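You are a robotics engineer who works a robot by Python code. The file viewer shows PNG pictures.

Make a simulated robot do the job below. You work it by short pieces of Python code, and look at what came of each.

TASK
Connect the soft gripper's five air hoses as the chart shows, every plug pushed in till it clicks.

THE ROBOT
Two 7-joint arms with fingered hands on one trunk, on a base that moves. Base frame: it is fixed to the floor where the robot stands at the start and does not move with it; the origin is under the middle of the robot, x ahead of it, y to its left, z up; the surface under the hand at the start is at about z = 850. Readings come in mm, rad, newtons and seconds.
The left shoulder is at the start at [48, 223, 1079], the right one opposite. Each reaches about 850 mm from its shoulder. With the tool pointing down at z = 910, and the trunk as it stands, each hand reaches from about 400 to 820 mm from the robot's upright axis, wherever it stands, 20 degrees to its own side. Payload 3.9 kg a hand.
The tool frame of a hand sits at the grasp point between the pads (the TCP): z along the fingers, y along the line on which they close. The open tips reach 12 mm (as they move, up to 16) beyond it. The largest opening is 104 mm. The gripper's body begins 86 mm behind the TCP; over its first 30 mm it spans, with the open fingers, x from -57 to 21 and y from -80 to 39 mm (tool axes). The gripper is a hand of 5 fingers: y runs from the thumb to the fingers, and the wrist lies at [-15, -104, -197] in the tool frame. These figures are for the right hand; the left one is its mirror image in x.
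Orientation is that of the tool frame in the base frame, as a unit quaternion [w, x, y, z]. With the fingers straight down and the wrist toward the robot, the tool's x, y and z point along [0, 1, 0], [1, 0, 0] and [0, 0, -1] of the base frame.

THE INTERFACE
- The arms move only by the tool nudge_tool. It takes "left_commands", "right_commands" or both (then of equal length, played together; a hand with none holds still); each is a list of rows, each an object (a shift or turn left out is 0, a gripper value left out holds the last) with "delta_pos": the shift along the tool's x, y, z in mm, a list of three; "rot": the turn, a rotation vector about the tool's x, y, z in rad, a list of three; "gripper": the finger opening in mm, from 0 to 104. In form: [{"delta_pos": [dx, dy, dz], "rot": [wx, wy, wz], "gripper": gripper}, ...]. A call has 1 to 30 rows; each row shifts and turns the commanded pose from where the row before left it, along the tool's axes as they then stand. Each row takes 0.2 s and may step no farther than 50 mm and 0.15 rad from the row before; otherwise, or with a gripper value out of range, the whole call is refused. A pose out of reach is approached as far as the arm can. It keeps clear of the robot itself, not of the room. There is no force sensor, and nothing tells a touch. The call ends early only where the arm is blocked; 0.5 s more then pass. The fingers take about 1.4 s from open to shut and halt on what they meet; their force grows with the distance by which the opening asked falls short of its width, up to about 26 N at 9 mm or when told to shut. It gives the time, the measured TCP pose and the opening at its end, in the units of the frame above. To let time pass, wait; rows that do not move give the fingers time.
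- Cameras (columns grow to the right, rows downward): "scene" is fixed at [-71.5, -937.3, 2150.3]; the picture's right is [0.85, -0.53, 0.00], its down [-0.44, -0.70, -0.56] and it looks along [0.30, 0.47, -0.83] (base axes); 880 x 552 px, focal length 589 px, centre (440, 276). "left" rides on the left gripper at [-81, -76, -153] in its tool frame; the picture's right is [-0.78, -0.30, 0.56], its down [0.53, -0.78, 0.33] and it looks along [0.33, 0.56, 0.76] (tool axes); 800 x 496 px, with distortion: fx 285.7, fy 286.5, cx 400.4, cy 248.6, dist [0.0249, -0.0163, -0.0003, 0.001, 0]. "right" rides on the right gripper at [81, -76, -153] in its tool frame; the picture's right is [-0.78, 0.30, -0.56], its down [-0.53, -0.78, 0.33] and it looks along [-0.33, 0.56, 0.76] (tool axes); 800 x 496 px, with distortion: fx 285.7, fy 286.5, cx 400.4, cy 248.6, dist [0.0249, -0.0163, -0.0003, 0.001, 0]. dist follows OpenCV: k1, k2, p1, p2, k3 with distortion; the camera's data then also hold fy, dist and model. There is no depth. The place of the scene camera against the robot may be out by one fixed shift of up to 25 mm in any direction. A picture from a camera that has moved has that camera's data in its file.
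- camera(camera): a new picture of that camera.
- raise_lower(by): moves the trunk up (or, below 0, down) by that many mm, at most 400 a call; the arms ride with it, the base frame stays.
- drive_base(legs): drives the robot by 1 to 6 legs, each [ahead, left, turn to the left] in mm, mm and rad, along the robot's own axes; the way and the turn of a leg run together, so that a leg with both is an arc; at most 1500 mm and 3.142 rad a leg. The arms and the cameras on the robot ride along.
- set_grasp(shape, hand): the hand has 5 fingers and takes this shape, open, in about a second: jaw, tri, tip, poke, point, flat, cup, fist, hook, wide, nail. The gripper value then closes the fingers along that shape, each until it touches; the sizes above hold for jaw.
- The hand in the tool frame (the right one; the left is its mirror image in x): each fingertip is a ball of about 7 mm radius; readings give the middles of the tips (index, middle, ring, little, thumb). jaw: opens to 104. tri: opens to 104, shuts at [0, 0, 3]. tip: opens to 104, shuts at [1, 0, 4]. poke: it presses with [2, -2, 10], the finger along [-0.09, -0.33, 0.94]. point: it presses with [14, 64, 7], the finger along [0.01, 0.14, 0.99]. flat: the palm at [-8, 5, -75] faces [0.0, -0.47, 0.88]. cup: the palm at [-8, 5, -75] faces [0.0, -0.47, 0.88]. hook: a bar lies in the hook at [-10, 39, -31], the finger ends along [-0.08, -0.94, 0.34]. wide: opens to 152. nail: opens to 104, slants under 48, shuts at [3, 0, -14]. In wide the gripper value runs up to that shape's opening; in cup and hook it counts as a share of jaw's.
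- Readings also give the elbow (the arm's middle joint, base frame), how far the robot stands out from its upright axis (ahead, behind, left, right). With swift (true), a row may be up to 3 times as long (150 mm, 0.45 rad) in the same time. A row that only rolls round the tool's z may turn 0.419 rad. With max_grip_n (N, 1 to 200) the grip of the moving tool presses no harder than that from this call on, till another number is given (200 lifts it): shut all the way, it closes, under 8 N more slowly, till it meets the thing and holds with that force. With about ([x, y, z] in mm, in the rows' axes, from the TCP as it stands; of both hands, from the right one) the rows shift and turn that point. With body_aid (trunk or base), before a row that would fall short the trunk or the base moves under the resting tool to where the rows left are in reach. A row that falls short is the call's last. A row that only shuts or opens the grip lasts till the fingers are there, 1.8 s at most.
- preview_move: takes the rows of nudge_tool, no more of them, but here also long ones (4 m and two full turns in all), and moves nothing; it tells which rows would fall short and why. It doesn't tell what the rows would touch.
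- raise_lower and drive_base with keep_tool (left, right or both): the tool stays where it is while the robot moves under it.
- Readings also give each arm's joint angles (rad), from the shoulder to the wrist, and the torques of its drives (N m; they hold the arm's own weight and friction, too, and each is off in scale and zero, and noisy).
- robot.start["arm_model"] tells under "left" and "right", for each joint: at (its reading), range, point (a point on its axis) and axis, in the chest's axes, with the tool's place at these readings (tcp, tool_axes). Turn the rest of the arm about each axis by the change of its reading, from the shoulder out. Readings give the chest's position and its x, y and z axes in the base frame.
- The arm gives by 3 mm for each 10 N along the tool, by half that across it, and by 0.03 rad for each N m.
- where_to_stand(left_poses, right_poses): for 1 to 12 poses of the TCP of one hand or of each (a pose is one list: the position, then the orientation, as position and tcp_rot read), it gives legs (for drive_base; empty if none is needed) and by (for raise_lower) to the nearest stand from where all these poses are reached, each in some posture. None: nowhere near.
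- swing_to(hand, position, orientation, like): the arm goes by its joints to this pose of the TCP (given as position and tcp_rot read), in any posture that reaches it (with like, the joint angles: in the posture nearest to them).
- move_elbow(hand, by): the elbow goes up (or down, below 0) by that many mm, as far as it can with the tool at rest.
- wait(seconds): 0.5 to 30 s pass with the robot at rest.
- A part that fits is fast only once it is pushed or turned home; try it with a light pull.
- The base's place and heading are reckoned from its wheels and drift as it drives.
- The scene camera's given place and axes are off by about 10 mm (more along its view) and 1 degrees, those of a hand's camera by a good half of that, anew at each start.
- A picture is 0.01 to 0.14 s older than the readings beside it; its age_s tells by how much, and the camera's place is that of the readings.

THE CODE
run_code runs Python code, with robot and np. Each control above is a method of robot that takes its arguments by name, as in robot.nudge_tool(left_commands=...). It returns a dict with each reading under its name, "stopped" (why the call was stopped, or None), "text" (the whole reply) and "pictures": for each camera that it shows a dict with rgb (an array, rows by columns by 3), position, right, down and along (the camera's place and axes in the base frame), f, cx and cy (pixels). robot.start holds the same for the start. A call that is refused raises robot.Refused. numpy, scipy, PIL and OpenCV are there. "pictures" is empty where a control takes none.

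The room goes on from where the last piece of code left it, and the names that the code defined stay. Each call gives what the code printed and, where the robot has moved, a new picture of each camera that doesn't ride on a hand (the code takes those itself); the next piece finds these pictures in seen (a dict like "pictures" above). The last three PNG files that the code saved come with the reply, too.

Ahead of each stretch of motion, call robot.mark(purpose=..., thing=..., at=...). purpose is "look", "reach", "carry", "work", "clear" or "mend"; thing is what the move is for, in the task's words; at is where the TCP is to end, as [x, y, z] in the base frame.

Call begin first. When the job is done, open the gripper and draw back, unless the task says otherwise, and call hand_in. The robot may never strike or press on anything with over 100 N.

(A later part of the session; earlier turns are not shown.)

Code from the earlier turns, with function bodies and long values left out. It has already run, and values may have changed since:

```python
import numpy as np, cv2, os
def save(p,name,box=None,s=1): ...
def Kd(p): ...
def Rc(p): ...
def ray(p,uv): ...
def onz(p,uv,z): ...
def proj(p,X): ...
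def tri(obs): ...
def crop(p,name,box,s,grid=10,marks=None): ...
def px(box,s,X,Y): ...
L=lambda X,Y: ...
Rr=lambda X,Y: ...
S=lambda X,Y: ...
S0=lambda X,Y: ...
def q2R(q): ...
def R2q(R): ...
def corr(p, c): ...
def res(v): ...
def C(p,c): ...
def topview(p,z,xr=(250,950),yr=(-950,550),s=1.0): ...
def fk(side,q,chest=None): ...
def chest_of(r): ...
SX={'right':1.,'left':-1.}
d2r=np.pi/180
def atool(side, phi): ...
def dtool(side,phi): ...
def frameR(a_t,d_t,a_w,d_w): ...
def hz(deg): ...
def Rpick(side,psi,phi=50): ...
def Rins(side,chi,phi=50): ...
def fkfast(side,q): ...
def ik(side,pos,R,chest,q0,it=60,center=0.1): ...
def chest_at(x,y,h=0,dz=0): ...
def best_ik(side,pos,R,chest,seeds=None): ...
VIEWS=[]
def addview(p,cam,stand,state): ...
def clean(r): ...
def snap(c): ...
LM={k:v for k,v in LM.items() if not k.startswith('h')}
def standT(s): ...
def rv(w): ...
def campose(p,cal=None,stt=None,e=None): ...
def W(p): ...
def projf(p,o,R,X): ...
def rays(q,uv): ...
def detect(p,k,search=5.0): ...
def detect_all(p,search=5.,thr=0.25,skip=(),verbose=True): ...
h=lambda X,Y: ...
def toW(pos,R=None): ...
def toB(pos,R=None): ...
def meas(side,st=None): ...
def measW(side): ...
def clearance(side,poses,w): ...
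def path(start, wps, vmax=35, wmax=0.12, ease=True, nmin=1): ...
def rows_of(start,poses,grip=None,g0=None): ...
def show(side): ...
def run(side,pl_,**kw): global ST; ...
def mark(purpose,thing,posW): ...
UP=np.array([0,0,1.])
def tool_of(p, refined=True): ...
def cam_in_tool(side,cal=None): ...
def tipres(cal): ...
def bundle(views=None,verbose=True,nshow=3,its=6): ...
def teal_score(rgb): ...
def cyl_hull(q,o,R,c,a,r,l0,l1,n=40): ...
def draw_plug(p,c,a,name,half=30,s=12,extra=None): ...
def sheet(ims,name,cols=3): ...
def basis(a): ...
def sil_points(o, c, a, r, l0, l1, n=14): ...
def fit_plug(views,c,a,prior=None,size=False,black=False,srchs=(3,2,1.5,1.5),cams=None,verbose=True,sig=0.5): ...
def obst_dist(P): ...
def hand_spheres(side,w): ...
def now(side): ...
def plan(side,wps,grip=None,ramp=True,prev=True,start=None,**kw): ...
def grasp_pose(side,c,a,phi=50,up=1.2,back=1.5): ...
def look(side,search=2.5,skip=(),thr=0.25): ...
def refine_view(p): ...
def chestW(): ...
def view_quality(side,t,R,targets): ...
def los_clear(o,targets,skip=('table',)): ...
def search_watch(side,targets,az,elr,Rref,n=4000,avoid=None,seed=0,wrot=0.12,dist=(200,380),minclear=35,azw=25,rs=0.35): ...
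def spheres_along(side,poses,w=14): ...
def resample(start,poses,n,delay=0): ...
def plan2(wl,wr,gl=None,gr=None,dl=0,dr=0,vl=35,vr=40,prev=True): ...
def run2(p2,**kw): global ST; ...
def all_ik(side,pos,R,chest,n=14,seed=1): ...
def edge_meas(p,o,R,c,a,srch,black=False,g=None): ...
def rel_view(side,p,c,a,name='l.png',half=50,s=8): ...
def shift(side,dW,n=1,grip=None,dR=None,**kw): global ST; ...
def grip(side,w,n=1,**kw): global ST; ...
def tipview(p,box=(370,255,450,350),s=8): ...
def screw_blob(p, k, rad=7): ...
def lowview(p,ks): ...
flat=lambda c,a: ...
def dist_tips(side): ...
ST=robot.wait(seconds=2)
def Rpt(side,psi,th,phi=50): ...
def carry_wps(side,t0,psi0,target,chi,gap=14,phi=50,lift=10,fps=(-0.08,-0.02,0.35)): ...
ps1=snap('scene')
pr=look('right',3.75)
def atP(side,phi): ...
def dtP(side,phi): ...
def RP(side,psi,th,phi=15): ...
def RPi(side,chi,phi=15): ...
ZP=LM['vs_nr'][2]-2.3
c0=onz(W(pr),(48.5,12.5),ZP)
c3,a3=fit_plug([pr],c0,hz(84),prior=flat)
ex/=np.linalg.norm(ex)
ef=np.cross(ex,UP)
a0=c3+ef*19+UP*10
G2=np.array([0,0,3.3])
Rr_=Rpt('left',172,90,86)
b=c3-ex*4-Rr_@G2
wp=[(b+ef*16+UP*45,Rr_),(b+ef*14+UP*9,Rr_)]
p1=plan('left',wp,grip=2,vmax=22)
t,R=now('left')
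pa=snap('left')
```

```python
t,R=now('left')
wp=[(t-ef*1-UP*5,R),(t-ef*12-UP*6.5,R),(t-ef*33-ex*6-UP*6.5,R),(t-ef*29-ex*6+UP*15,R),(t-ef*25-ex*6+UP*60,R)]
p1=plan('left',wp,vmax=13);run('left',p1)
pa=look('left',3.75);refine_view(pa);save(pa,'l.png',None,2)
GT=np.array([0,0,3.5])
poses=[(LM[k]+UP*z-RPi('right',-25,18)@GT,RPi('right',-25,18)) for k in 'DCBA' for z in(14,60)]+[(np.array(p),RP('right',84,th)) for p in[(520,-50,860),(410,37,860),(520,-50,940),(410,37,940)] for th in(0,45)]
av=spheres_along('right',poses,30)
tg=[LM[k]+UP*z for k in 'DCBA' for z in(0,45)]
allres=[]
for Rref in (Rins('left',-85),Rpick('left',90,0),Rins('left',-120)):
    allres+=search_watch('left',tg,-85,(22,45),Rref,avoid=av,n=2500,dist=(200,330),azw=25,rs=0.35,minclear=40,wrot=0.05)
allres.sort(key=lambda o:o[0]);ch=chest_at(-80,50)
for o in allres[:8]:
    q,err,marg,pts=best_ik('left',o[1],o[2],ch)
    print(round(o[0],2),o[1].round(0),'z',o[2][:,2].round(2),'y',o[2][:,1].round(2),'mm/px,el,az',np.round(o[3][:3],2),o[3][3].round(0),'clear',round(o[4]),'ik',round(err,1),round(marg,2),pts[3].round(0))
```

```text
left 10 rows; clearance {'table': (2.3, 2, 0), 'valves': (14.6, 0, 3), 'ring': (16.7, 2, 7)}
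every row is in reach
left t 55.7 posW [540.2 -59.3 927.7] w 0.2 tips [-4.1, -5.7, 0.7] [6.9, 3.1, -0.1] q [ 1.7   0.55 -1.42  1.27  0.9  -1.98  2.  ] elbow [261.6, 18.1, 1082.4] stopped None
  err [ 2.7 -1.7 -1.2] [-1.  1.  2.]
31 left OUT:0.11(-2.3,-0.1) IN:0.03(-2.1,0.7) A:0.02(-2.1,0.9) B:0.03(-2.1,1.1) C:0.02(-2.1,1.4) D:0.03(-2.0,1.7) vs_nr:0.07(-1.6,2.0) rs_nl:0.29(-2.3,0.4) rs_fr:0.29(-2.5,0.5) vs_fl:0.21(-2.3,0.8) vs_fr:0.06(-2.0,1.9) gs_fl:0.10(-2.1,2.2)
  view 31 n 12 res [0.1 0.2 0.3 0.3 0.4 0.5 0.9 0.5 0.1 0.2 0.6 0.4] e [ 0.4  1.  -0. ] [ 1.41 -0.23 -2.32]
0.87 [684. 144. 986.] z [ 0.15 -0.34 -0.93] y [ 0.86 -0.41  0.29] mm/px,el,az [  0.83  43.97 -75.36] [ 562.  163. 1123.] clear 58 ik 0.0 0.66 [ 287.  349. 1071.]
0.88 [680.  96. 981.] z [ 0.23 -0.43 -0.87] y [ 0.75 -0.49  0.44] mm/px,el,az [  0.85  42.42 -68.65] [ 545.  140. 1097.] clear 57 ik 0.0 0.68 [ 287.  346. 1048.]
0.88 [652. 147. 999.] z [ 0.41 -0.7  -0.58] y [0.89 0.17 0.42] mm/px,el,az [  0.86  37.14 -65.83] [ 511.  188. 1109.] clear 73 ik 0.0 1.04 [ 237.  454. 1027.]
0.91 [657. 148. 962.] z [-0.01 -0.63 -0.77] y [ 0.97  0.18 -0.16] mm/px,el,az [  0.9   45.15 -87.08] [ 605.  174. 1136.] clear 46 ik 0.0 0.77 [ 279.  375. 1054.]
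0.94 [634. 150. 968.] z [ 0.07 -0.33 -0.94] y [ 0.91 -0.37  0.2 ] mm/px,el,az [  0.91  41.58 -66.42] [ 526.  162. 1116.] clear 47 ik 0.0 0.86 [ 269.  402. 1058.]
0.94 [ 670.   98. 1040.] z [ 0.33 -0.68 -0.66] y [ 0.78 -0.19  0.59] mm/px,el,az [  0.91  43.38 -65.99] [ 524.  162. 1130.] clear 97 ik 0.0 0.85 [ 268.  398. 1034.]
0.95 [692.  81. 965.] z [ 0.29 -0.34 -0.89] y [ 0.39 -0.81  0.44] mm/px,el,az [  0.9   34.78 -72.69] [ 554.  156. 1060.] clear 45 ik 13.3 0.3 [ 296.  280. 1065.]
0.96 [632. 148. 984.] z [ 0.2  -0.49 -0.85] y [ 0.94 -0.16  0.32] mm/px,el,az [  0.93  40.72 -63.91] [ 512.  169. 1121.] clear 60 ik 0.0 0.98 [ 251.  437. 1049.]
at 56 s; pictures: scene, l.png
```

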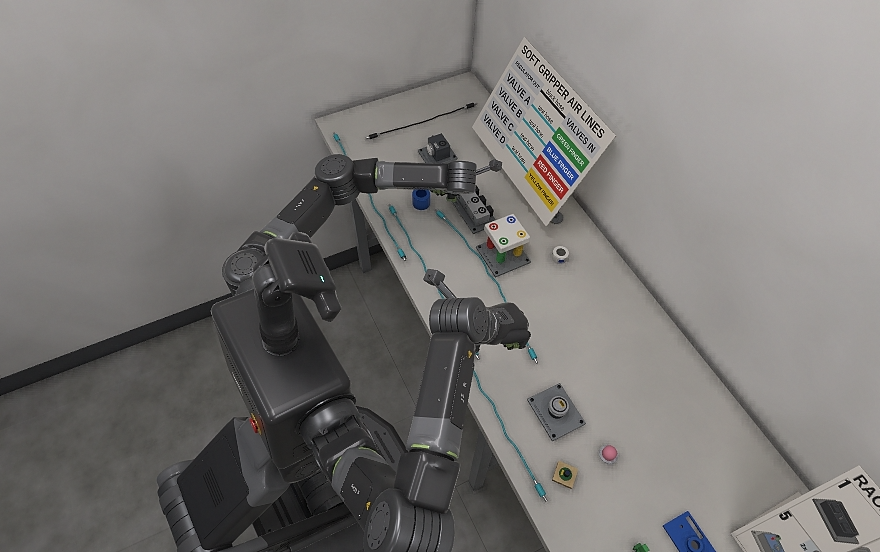

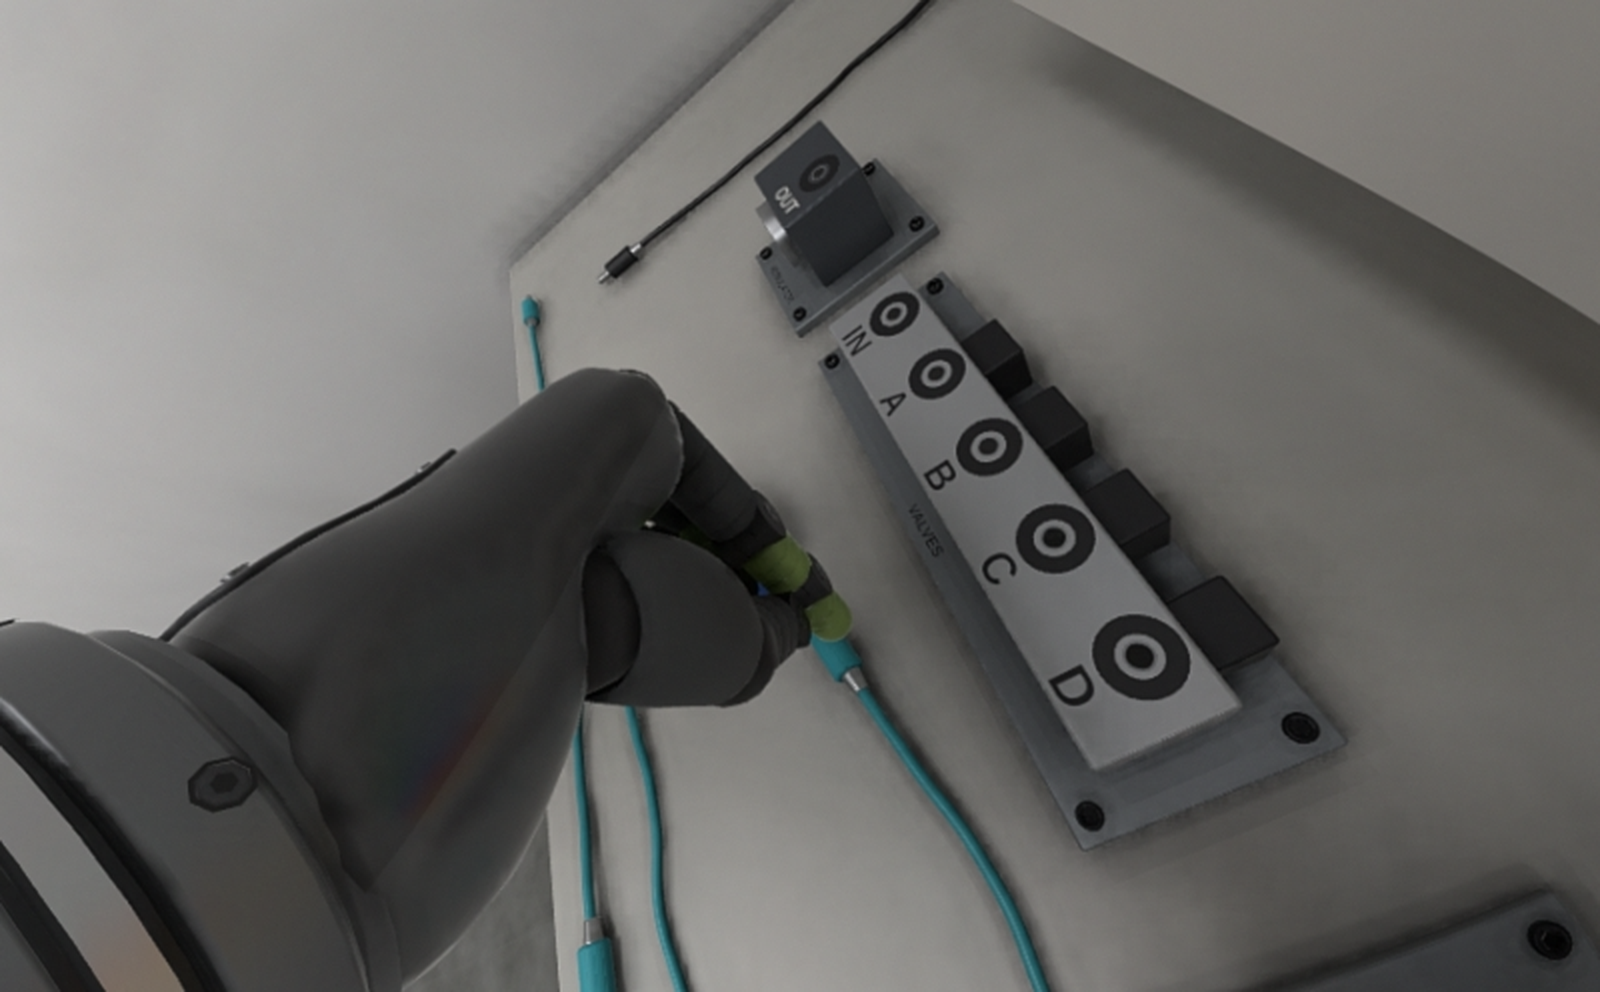

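```python
bundle(nshow=1)
def hand_spheres(side,w):
    g=w/2+5
    s=[((6,g,4),7),((0,-g,3),8),((-11,g,4),7),((7,g+11,-9),8),((-11,g+11,-9),8),((9,g/2+27,-32),9),((-11,g/2+27,-32),9),((12,26,-70),12),((2,-g-11,-22),11),((4,-g/2-32,-50),14),((6,-42,-80),19),((-28,18,-25),10),((-44,18,-37),10),((-25,-5,-42),12),((-40,-5,-50),12),((-15,12,-75),33),((-45,15,-62),14),((-15,-22,-112),40),((-15,-70,-153),46),((-15,-104,-197),64),((52,-76,-155),14),((85,-83,-162) if side=='right' else (78,-79,-159),22)]
    return np.array([np.array(c)*[SX[side],1,1] for c,r in s]),np.array([r for c,r in s])
def seg_clear(o,x,S_):
    v=x-o;L_=np.linalg.norm(v);v=v/L_;u=np.clip((S_[0]-o)@v,0,L_-4);return (np.linalg.norm(S_[0]-(o+u[:,None]*v),axis=1)-S_[1]).min()
def search_watch2(side,socks,Rw,Rrefs,azr,elr,chest,n=6000,dist=(170,330),avoid=None,rs=0.4,minclear=35,seed=0,top=60,elbow_max=430,gap=8):
    other='left' if side=='right' else 'right'
    rng=np.random.default_rng(seed);out=[];tg=[LM[k]+UP*z for k in socks for z in(0,45)];c=np.mean(tg,0);ot,Rm=cam_in_tool(side);C_,r=hand_spheres(side,30)
    Ss=[spheres_along(other,[(LM[k]+UP*(gap+12+13)-Rw@GT,Rw)],14) for k in socks]
    for i in range(n):
        A=rng.uniform(*azr);E=rng.uniform(*elr);Dd=rng.uniform(*dist);o=c+Dd*np.r_[np.cos(E*d2r)*hz(A)[:2],np.sin(E*d2r)]
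        los=min(seg_clear(o,LM[k]+UP*z,S_) for k,S_ in zip(socks,Ss) for z in(0,gap,gap+6))
        if los<3 or los_clear(o,tg[::2])<5: continue
        for j in range(4):
            R=rv(rng.normal(size=3)*rs)@Rrefs[rng.integers(len(Rrefs))];t=o-R@ot;q=view_quality(side,t,R,tg)
            if q is None: continue
            P=t+C_@R.T;cl_=min((d-r).min() for d in obst_dist(P).values())
            if cl_<minclear: continue
            av_=1e3 if avoid is None else (np.linalg.norm(P[:,None]-avoid[0][None],axis=2)-r[:,None]-avoid[1][None]).min()
            if av_<45: continue
            out.append([q[0],t,R,q,cl_,los,av_,A])
    out.sort(key=lambda o:o[0]);good=[]
    for o in out[:top]:
        q,err,marg,pts=ik(side,o[1],o[2],chest,[1.4,0.5,-1.3,1.5,0.6,-1.2,0.6],it=50)
        if err<2 and marg>0.25 and pts[3][1]<elbow_max:
            good.append(o+[q]);print(len(good)-1,'t',o[1].round(0),'z',o[2][:,2].round(2),'mm/px,el',np.round(o[3][:2],2),'camaz',round(o[7]),o[3][3].round(0),'clr',round(o[4]),'los',round(o[5]),'av',round(o[6]),'q',q.round(1),pts[3].round(0))
            if len(good)>=7: break
    print(len(out));return good
poses=[(LM[k]+UP*z-RPi('right',-25,18)@GT,RPi('right',-25,18)) for k in 'DCBA' for z in(14,60)]+[(np.array(p),RP('right',84,th)) for p in[(520,-50,860),(410,37,860),(520,-50,940),(410,37,940)] for th in(0,45)]
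av=spheres_along('right',poses,30)
for k in 'DCBA':
    for chi in(-15,-30): print(k,chi,clearance('right',[(LM[k]+UP*13.5-RPi('right',chi,18)@GT,RPi('right',chi,18))],14))
good=search_watch2('left','DCBA',RPi('right',-25,18),[Rins('left',-85),Rpick('left',90,0),RPi('left',-100,30),RPi('left',-70,40)],(55,110),(10,45),chest_at(-80,50),avoid=av,n=5000)
```

```text
left [ 0.3  2.9 -5.6] [-5.8   0.66  6.81] sd [0.36 0.4  0.54]
right [-1.8 -7.8 -1.1] [ 2.83  1.38 -0.7 ] sd [0.76 0.69 1.07]
stand [-2.244  7.425  0.004] D [ 607.8 -114.7  889.6]; red [ 564.7 -221.   959.7]; vs_nr [ 566.9 -140.6  858.4]; pitch [42.03 52.01 52.04]
31 left 12 rms 0.3 bad [] e [ 0.2  0.9 -0.1] [ 0.47 -0.08 -1.43]
D -15 {'table': (2.3, 0, 21), 'valves': (0.6, 0, 0)}
D -30 {'table': (2.3, 0, 21), 'valves': (0.6, 0, 0)}
C -15 {'table': (2.3, 0, 21), 'valves': (0.6, 0, 0), 'ring': (39.9, 0, 7)}
C -30 {'table': (2.3, 0, 21), 'valves': (0.6, 0, 0), 'ring': (30.6, 0, 17)}
B -15 {'table': (2.3, 0, 21), 'valves': (0.6, 0, 0), 'ring': (24.2, 0, 17)}
B -30 {'table': (2.3, 0, 21), 'valves': (0.6, 0, 0), 'ring': (19.7, 0, 17)}
A -15 {'table': (2.3, 0, 21), 'valves': (0.7, 0, 0), 'ring': (18.0, 0, 10)}
A -30 {'table': (2.3, 0, 21), 'valves': (0.7, 0, 0), 'ring': (12.0, 0, 10)}
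1
at 56 s; pictures: none, as the robot has not moved
```

```python
def tool_plane(p,uv,x):
    o,R=cam_in_tool(p['cam']);K,d=Kd(p);n=cv2.undistortPoints(np.array([[uv]],float),K,d)[0,0];v=R@np.r_[n,1];return o+v*(x-o[0])/v[0]
p=VIEWS[27]
crop(p,'l.png',(290,170,450,380),7)
for nm,uv,x in [('idx tip',(404.5,286.5),-0.8),('idx DIP',(395,274),-3),('idx PIP',(370,247),-5),('mid PIP',(356,252),10),('mid DIP',(371,289),9),('th IP',(409,326),-1),('th MP',(380,350),-2)]:
    print(nm,tool_plane(p,uv,x).round(0))
print(p['state']['left_fingertips'])
crop(VIEWS[22],'s.png',(290,170,450,380),7)
```

```text
idx tip [-1. 11.  4.]
idx DIP [-3. 16. -8.]
idx PIP [ -5.  26. -32.]
mid PIP [ 10.  35. -25.]
mid DIP [  9.   8. -21.]
th IP [ -1. -19.  -9.]
th MP [ -2. -36. -44.]
[[-0.8, 12.3, 3.9], [9.2, -3.7, -47.0], [24.8, -6.5, -55.2], [35.7, -8.8, -61.9], [-0.8, -12.2, 2.9]]
at 56 s; pictures: l.png, s.png
```

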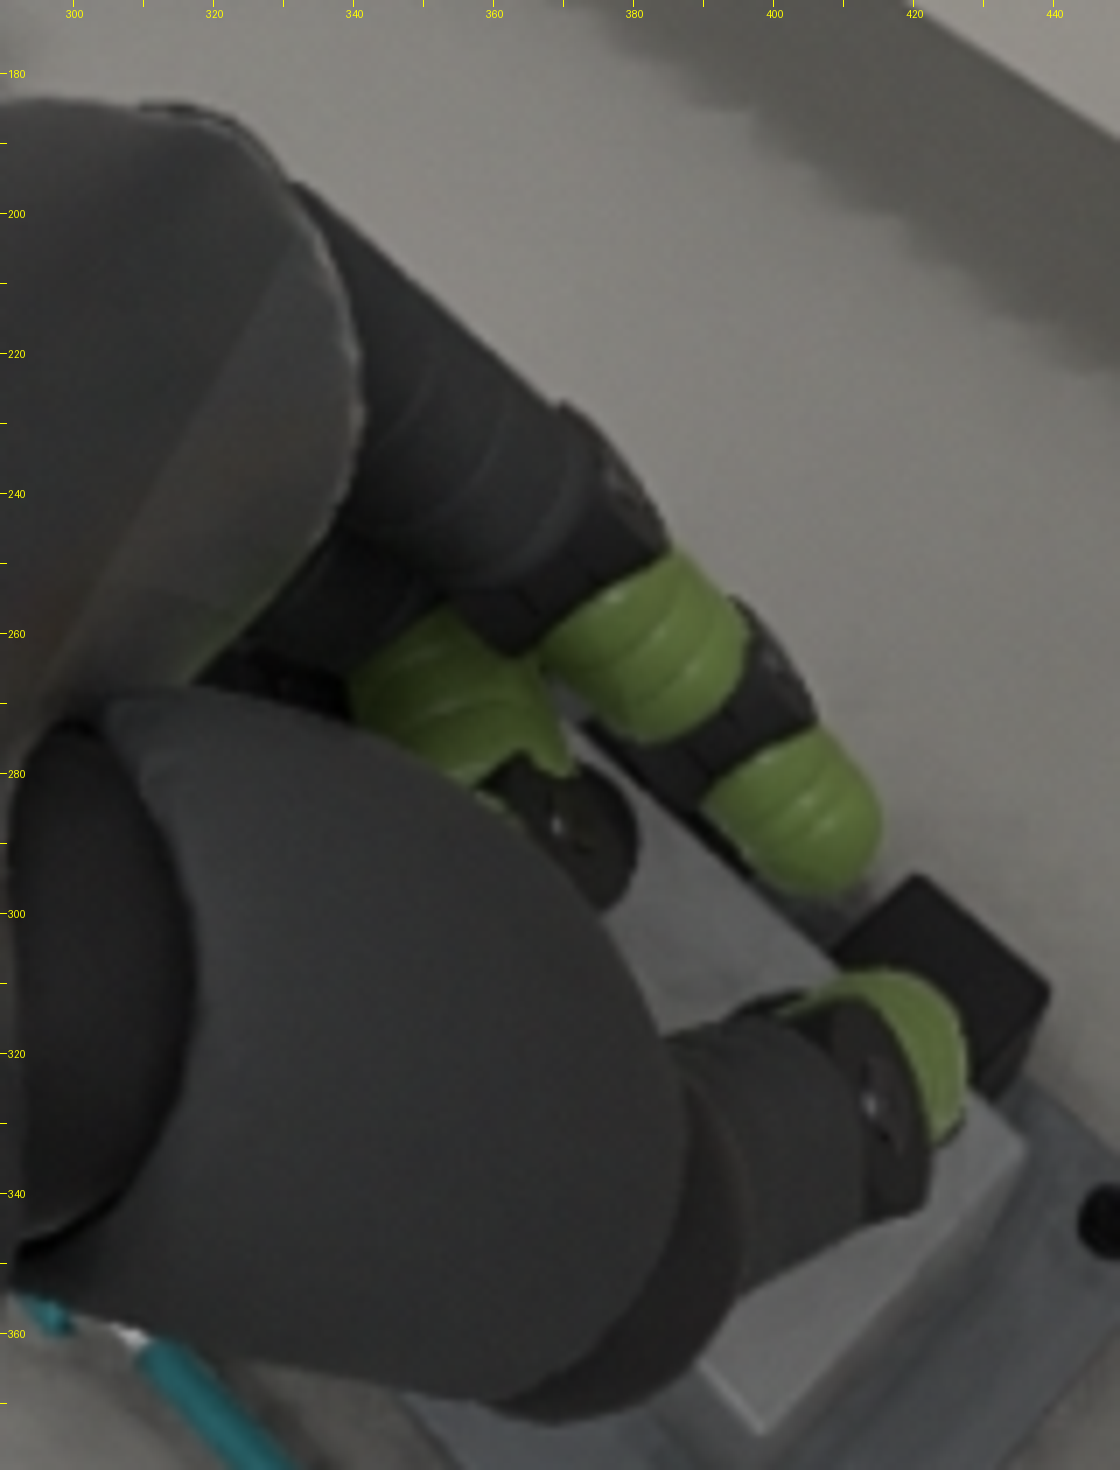

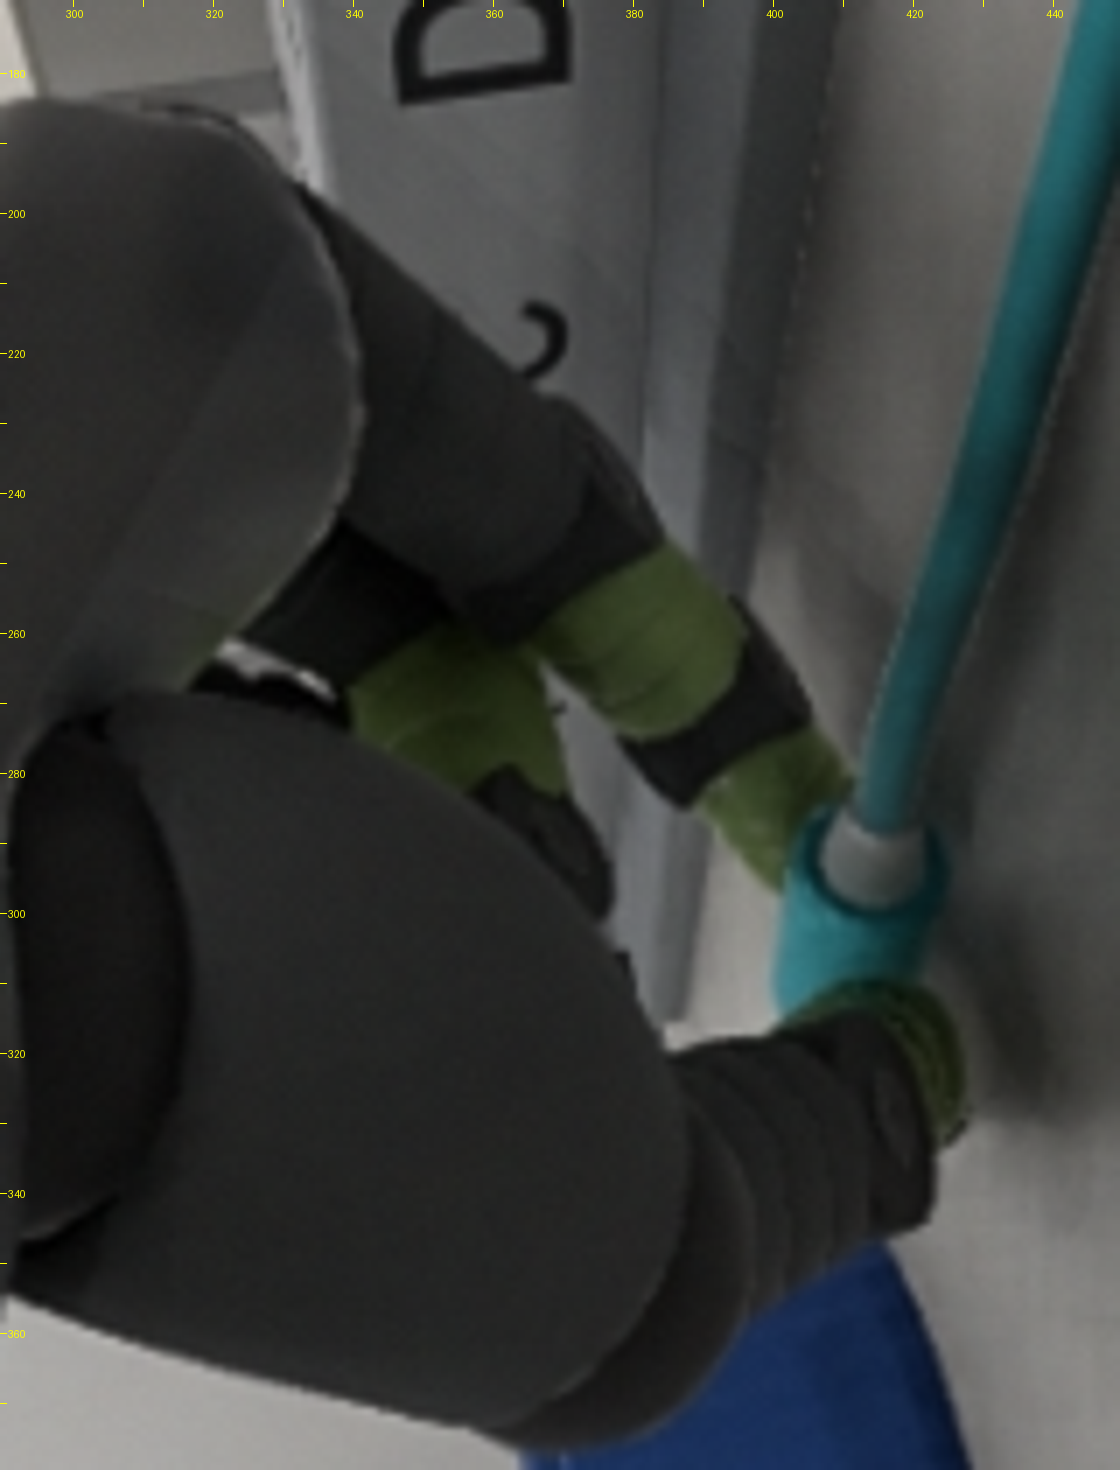

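```python
def hand_spheres(side,w):
    g=w/2+5
    s=[((6,g,4),7),((0,-g,3),8),((-11,g,4),7),((7,g+5,-8),8),((-11,g+5,-8),8),((9,g/2+21,-32),9),((-11,g/2+21,-32),9),((12,26,-70),12),((1,-g-7,-9),9),((2,-g/2-30,-44),14),((6,-42,-80),19),((-26,5,-29),8.5),((-28,30,-33),9),((-39,3,-38),8.5),((-43,25,-42),9),((-25,-7,-55),8),((-37,-9,-62),8),((-15,12,-75),33),((-45,20,-72),13),((-44,0,-95),14),((-15,-22,-112),40),((-15,-70,-153),46),((-15,-104,-197),64),((52,-76,-155),14),((86,-84,-164),24)]
    return np.array([np.array(c)*[SX[side],1,1] for c,r in s]),np.array([r for c,r in s])
ZP=LM['vs_nr'][2]-2.3;ZT=ZP-6.8
pr=look('right',3.75);refine_view(pr)
c0=onz(W(pa),h(836,655),ZP);print(c0,ZP)
c3,a3=fit_plug([pa,pr],c0,hz(100),prior=flat,srchs=(5,3,2,1.5))
im=[draw_plug(p,c3,a3,None,half=36,s=8) for p in(pa,pr)];sheet(im,'s.png')
PHI=28
def grasp_tri(side,c,a,phi=None,along=5.3,deep=5.3,roll=4):
    phi=phi or PHI;psi=np.degrees(np.arctan2(a[1],a[0]));R=Rpick(side,psi,phi)
    Gt=along*atool(side,phi)+deep*dtool(side,phi)
    y=R[:,1];R=rv(np.cross(y,UP)*roll*d2r)@R   # thumb side a little lower
    return c-R@Gt,R
pg,Rg=grasp_tri('left',c3,a3);print(pg,Rg[:,1],clearance('left',[(pg,Rg)],30))
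for k in 'DCBA':
    for chi in(-35,-15,5):
        R=Rins('left',chi,PHI);print(k,chi,clearance('left',[(LM[k]+UP*12.5-R@(5.3*atool('left',PHI)+5.3*dtool('left',PHI)),R)],14))
```

```text
32 right D:0.06(0.7,0.0) red:0.06(0.6,0.1) blue:0.06(0.5,0.0) yellow:0.06(0.6,0.1) green:0.06(0.6,0.1) vs_nr:0.24(0.5,0.0) gs_nl:0.15(0.8,0.1) gs_nr:0.11(0.7,0.3) gs_fr:0.12(0.7,0.1) ts_nl:0.04(0.3,0.4) ts_nr:0.05(0.4,0.3) ts_fr:0.08(0.3,0.4)
  view 32 n 12 res [0.2 0.1 0.2 0.1 0.1 0.3 0.2 0.3 0.1 0.3 0.1 0.2] e [-0.  -0.3 -0.6] [ 0.18  0.33 -0.27]
[515.439 -49.267 856.146] 856.1463434250559
plug [515.59 -45.81 856.22] [-0.137  0.991 -0.001] az 97.9 n [28, 36] rms 0.54 sd [0.1  0.29 0.13 0.25 0.2 ] 
[515.947 -51.11  861.511] [0.988 0.136 0.07 ] {'table': (0.1, 0, 1), 'valves': (28.0, 0, 5), 'ring': (31.0, 0, 13)}
D -35 {'table': (30.8, 0, 14), 'valves': (-0.8, 0, 2)}
D -15 {'table': (30.8, 0, 14), 'valves': (-0.8, 0, 2)}
D 5 {'table': (30.8, 0, 14), 'valves': (-0.8, 0, 2), 'stand': (20.6, 0, 10)}
C -35 {'table': (30.8, 0, 14), 'valves': (-0.8, 0, 2), 'ring': (11.6, 0, 19)}
C -15 {'table': (30.8, 0, 14), 'valves': (-0.8, 0, 2), 'ring': (25.4, 0, 18)}
C 5 {'table': (30.8, 0, 14), 'valves': (-0.8, 0, 2)}
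B -35 {'table': (30.8, 0, 14), 'valves': (-0.8, 0, 2), 'ring': (6.5, 0, 19)}
B -15 {'table': (30.8, 0, 14), 'valves': (-0.8, 0, 2), 'ring': (3.6, 0, 18)}
B 5 {'table': (30.8, 0, 14), 'valves': (-0.8, 0, 2), 'ring': (13.5, 0, 18)}
A -35 {'table': (30.9, 0, 14), 'valves': (-0.8, 0, 2), 'ring': (14.6, 0, 20)}
A -15 {'table': (30.9, 0, 14), 'valves': (-0.8, 0, 2), 'ring': (5.8, 0, 19)}
A 5 {'table': (30.9, 0, 14), 'valves': (-0.8, 0, 2), 'ring': (-2.2, 0, 18)}
at 58 s; pictures: s.png
```

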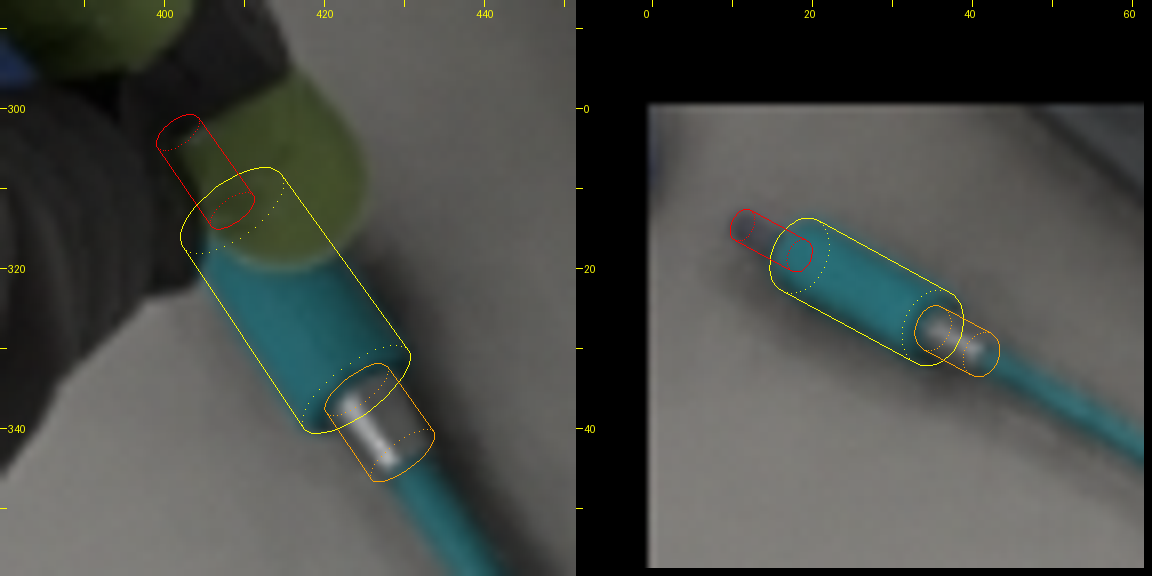

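```python
mark('reach','teal hose plug for valve D',pg)
ST=robot.set_grasp(shape='tri',hand='left');show('left');print(ST['left_fingertips'])
p1=plan('left',[(pg+UP*50,Rg),(pg+UP*12,Rg)],grip=30,vmax=25);run('left',p1);print(ST['left_fingertips'])
pa=snap('left');lowview(pa,['gs_nl','vs_nr','vs_fr','vs_nl']);t,R=tool_of(pa);print(t-pg,now('left')[0]-pg)
def rel_view(side,p,c,a,name='l.png',half=50,s=8):
    T=np.array(p['state'][side+'_fingertips']);t,R=tool_of(p)
    return draw_plug(p,c,a,name,half=half,s=s,extra=t+T[[0,1,4]]@R.T)
rel_view('left',pa,c3,a3,half=60);save(pa,'s.png',None,2)
```

```text
left t 59.1 posW [540.1 -59.1 927.6] w 94.6 tips [-7.7, 56.2, 4.0] [-0.5, -56.1, 2.7] q [ 1.7   0.55 -1.42  1.28  0.9  -1.98  2.  ] elbow [261.6, 18.1, 1082.4] stopped None
[[-7.7, 56.2, 4.0], [8.2, 50.4, 4.6], [24.5, -6.5, -55.1], [37.6, -8.3, -62.2], [-0.5, -56.1, 2.7]]
left 15 rows; clearance {'table': (12.1, 14, 1), 'valves': (29.3, 14, 5), 'ring': (37.0, 14, 11)}
every row is in reach
left t 63.1 posW [516.9 -50.8 877.8] w 29.3 tips [-7.8, 21.9, 4.5] [0.5, -22.7, 2.7] q [ 1.81  0.76 -1.8   1.72  0.78 -1.48  1.03] elbow [218.6, 80.7, 1100.0] stopped None
  err [1.  0.3 4.3] [-5. -1.  1.]
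[[-7.8, 21.9, 4.5], [9.0, 22.8, 4.6], [25.5, -6.7, -55.4], [35.9, -8.1, -61.9], [0.5, -22.7, 2.7]]
{'gs_nl': array([639.9,  54.2]), 'vs_nr': array([498. , 144.6]), 'vs_fr': array([470.2,  65.9])}
  view 33 n 3 res [0.1 0.3 0.4] e [0.8 0.  0.2] [-0.04 -0.19 -0.28]
[ 1.275 -0.081 13.466] [ 1.111  0.255 13.271]
at 63 s; pictures: scene, l.png, s.png
```

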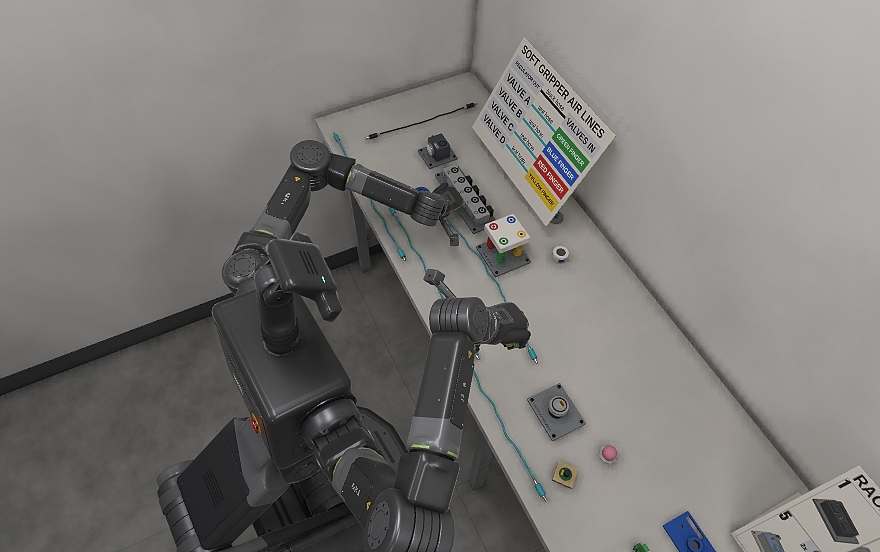

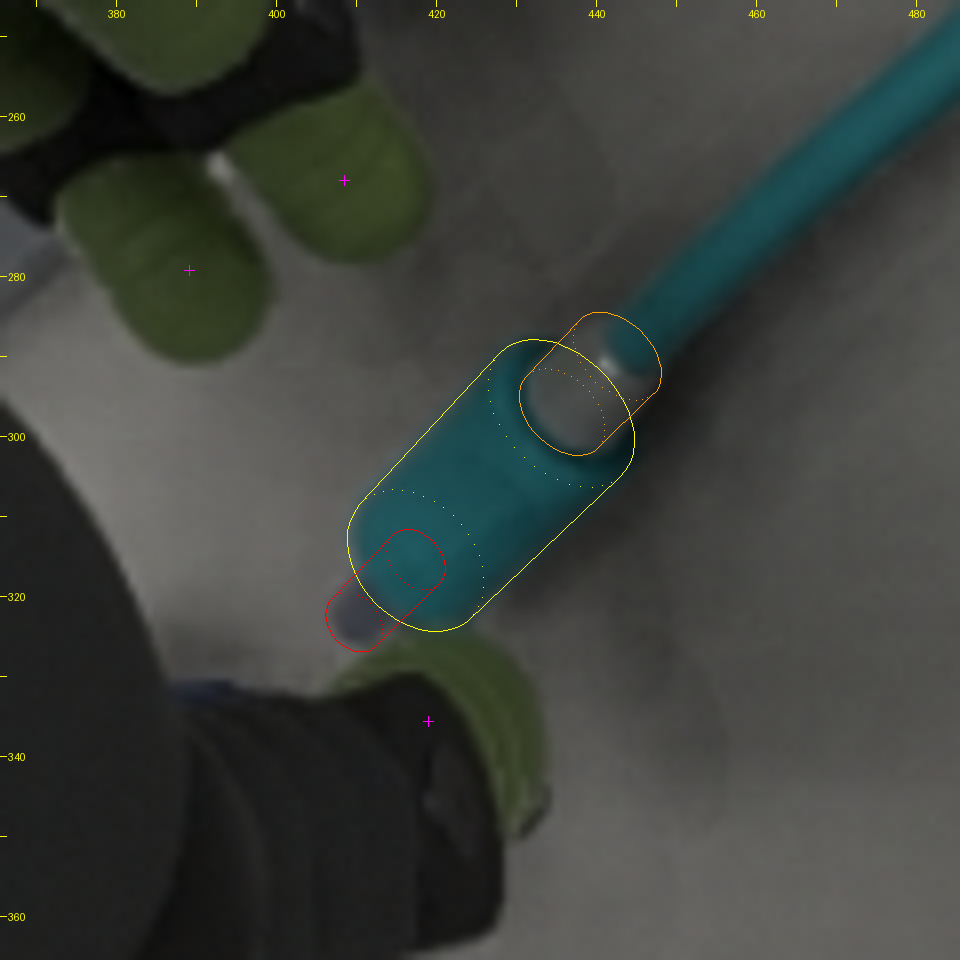

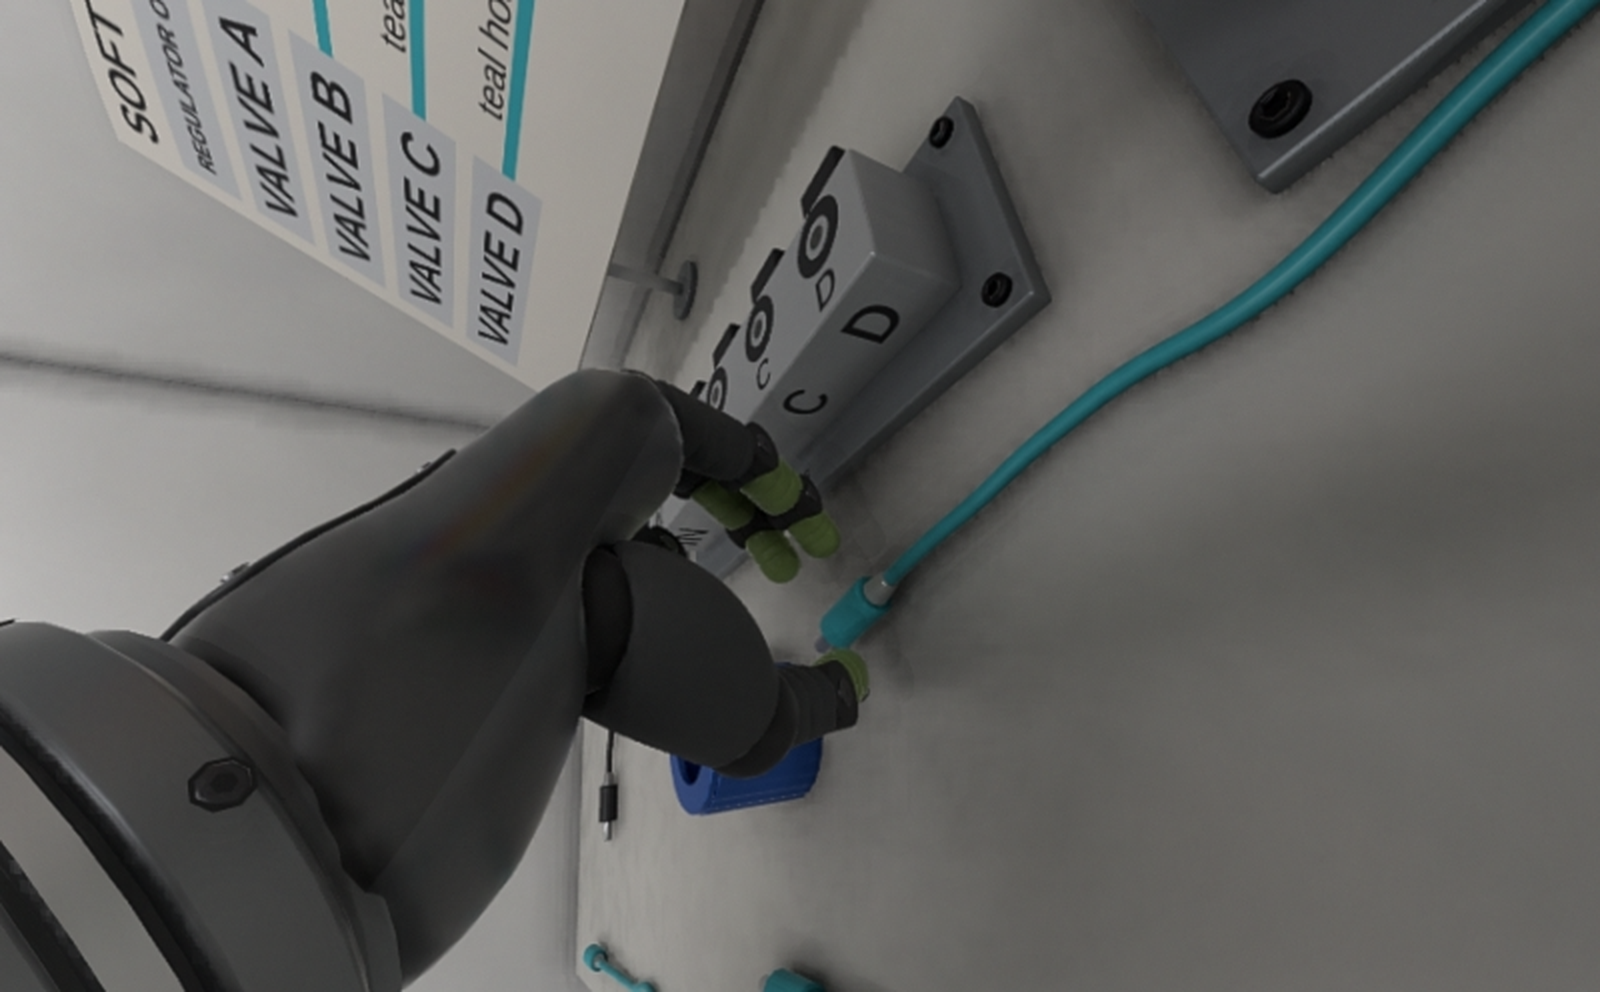

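```python
pg,Rg=grasp_tri('left',c3,a3,along=4.3,deep=3.3,roll=8)
tn,Rn=now('left');p1=plan('left',[(pg+(tn-t),Rg)],grip=23,vmax=7,prev=False);run('left',p1);print(ST['left_fingertips'],now('left')[0]-pg)
def tipview(p,box=(365,250,455,350),s=7):
    sd=p['cam'];o,R=cam_in_tool(sd);T=np.array(p['state'][sd+'_fingertips'])
    if sd=='right': box=(800-box[2],box[1],800-box[0],box[3])
    return crop(p,None,box,s,marks=projf(p,o,R,T[[0,1,4]])[0])
p_a=snap('left')
grip('left',0,n=3,max_grip_n=10);print(ST['left_fingertips']);p_b=snap('left')
mark('carry','teal hose plug to valve D',LM['D']+UP*40)
shift('left',[0,0,28],4);print(ST['left_fingertips']);p_c=snap('left')
sheet([tipview(p) for p in (p_a,p_b,p_c)],'l.png')
```

```text
left t 64.4 posW [515.  -53.3 863.6] w 23.3 tips [-9.0, 17.3, 3.7] [0.2, -18.2, 2.8] q [ 1.78  0.78 -1.82  1.77  0.67 -1.48  1.12] elbow [216.7, 79.0, 1091.3] stopped None
  err [-0.5 -3.5  4.3] [ 2. -1. -2.]
[[-9.0, 17.3, 3.7], [8.8, 19.1, 3.7], [25.5, -6.7, -55.4], [35.9, -8.1, -61.9], [0.2, -18.2, 2.8]] [ 0.144 -2.218  4.758]
left t 66.0 posW [515.7 -50.2 865. ] w 4.9 tips [-9.9, 12.0, 5.3] [0.3, -12.2, 2.9] q [ 1.78  0.78 -1.82  1.77  0.66 -1.47  1.12] elbow [218.1, 78.9, 1088.7] stopped None
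[[-9.9, 12.0, 5.3], [9.5, 9.4, 4.8], [24.6, -7.6, -60.3], [35.7, -7.0, -66.0], [0.3, -12.2, 2.9]]
left t 67.3 posW [515.3 -49.4 886.8] w 0.1 tips [-8.8, 3.8, 4.1] [-0.2, -5.3, 2.8] q [ 1.82  0.78 -1.81  1.77  0.71 -1.49  1.09] elbow [214.0, 79.2, 1101.3] stopped None
  moved [-1.55  1.93 23.27] turn [ 2. 11.  3.] now [515.8 -48.8 887.6] tq [15.77, -0.93, 6.45, -0.75, -1.0, -0.01, 0.03]
[[-8.8, 3.8, 4.1], [8.0, 4.5, 4.0], [25.4, -6.8, -55.2], [36.5, -9.6, -61.7], [-0.2, -5.3, 2.8]]
at 67 s; pictures: scene, l.png
```

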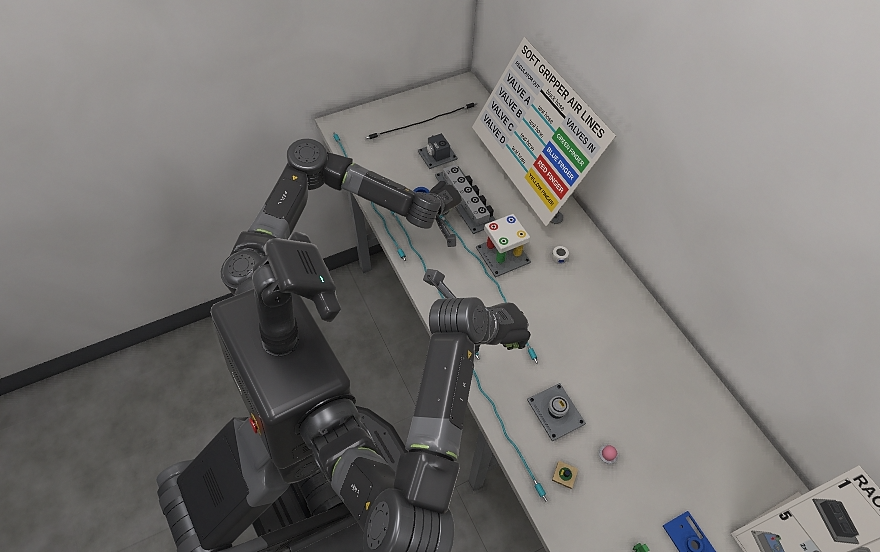

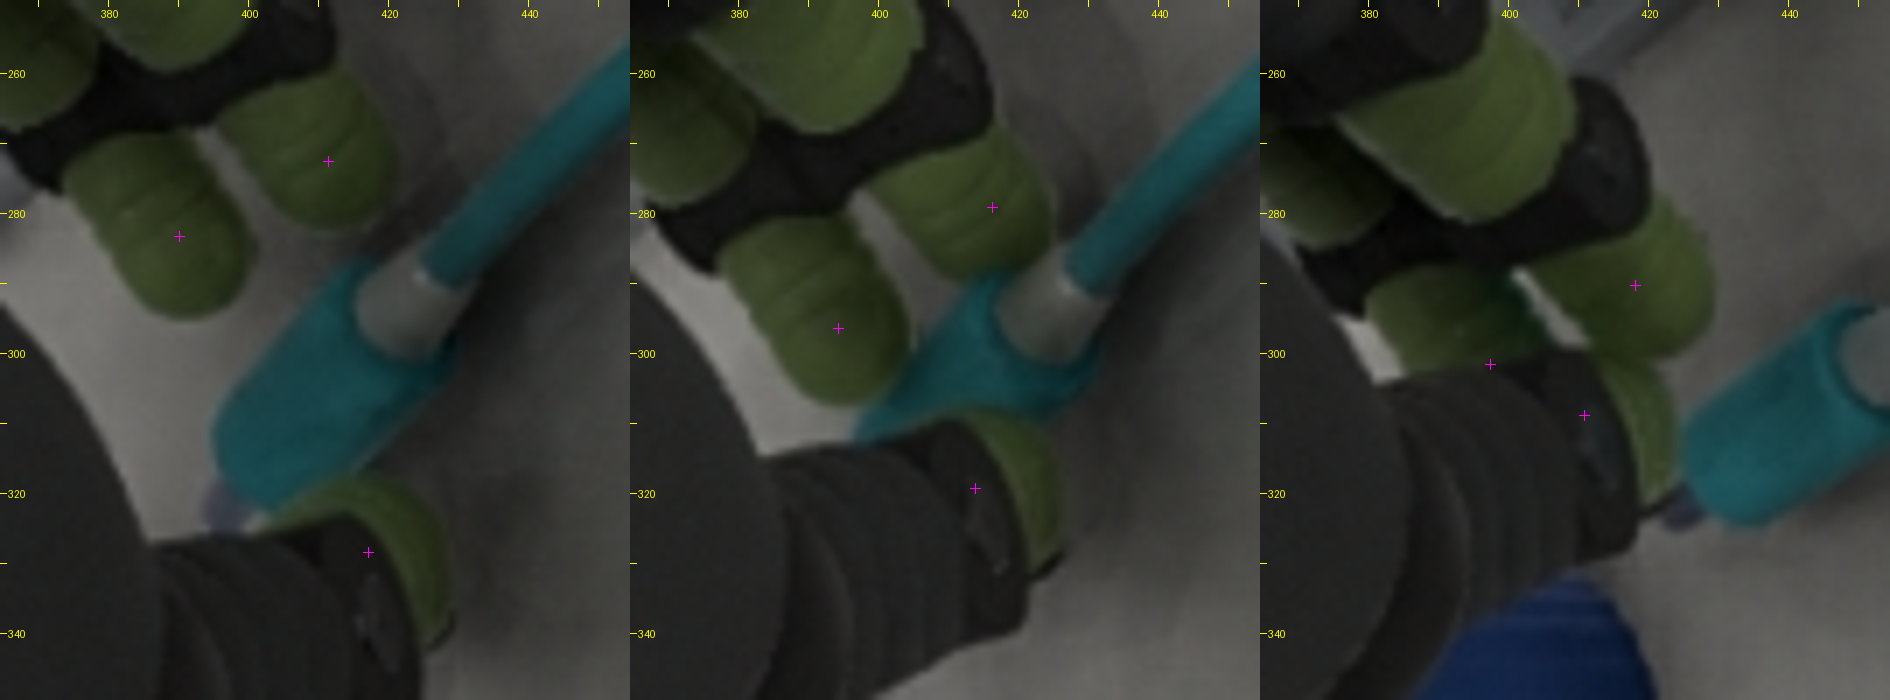

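```python
lowview(p_c,['gs_nl','vs_nr','vs_fr'])
c0=onz(W(p_c),(443,309),ZP);c3,a3=fit_plug([p_c],c0,a3,prior=flat,srchs=(4,3,2,1.5))
im=draw_plug(p_c,c3,a3,None,half=45,s=7)
G=np.array([0,-0.5,3.8])
pg,Rg=grasp_pose('left',c3,a3,up=0,back=3.0);pg[2]=857.3
mark('mend','teal hose plug for valve D',pg)
ST=robot.set_grasp(shape='tip',hand='left')
def hand_spheres(side,w):
    g=w/2+6
    s=[((0,g,4),7),((0,-g,3),8),((3,g+5,-8),8),((5,g/2+21,-32),9),((12,26,-70),12),((1,-g-7,-9),9),((2,-g/2-30,-44),14),((6,-42,-80),19),((-9,8,-22),8),((-10,33,-27),9),((-26,5,-29),8.5),((-28,30,-33),9),((-39,3,-38),8.5),((-43,25,-42),9),((-25,-7,-55),8),((-37,-9,-62),8),((-15,12,-75),33),((-45,20,-72),13),((-44,0,-95),14),((-15,-22,-112),40),((-15,-70,-153),46),((-15,-104,-197),64),((52,-76,-155),14),((86,-84,-164),24)]
    return np.array([np.array(c)*[SX[side],1,1] for c,r in s]),np.array([r for c,r in s])
p1=plan('left',[(pg+UP*12,Rg)],grip=30,vmax=12,nmin=6);run('left',p1)
pa=snap('left');lowview(pa,['gs_nl','vs_nr','vs_fr']);t,R=tool_of(pa);print(t-pg,now('left')[0]-pg)
def rel_view(side,p,c,a,name='l.png',half=50,s=8):
    T=np.array(p['state'][side+'_fingertips']);t,R=tool_of(p)
    return draw_plug(p,c,a,name,half=half,s=s,extra=t+T[[0,4]]@R.T)
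c,a=fit_plug([p_c,pa],c3,a3,prior=flat)
sheet([im,rel_view('left',pa,c,a,None,half=45,s=7)],'l.png')
```

```text
{'gs_nl': array([661.7,  63.2]), 'vs_nr': array([518.9, 149.6]), 'vs_fr': array([493.5,  74.8])}
  view 36 n 3 res [0.3 0.2 0.5] e [1.2 0.8 0.5] [ 0.87 -0.29 -0.24]
plug [514.3  -44.69 856.1 ] [-0.012  1.    -0.005] az 90.7 n [39] rms 0.42 sd [0.11 0.4  0.16 0.24 0.18] 
left 6 rows; clearance {'table': (10.0, 5, 1), 'valves': (28.5, 5, 3), 'ring': (36.9, 5, 1)}
every row is in reach
left t 70.4 posW [514.8 -49.7 871.3] w 32.5 tips [-0.4, 21.5, 2.7] [0.3, -22.0, 4.1] q [ 1.81  0.61 -1.93  1.68  0.65 -1.63  0.87] elbow [244.5, 36.9, 1103.1] stopped None
  err [-0.1  0.9  2. ] [3. 1. 3.]
{'vs_nr': array([415.8, 116.6]), 'vs_fr': array([382.2,  46.7])}
  view 37 n 2 res [0.2 0.1] e [-0.  -0.3 -0.2] [-0.44 -0.18  0.03]
[-0.048  0.723 13.86 ] [-0.356  0.77  13.436]
plug [514.32 -44.63 856.18] [-0.007  1.    -0.005] az 90.4 n [38, 40] rms 0.55 sd [0.1  0.41 0.11 0.23 0.14]
at 70 s; pictures: scene, l.png
```

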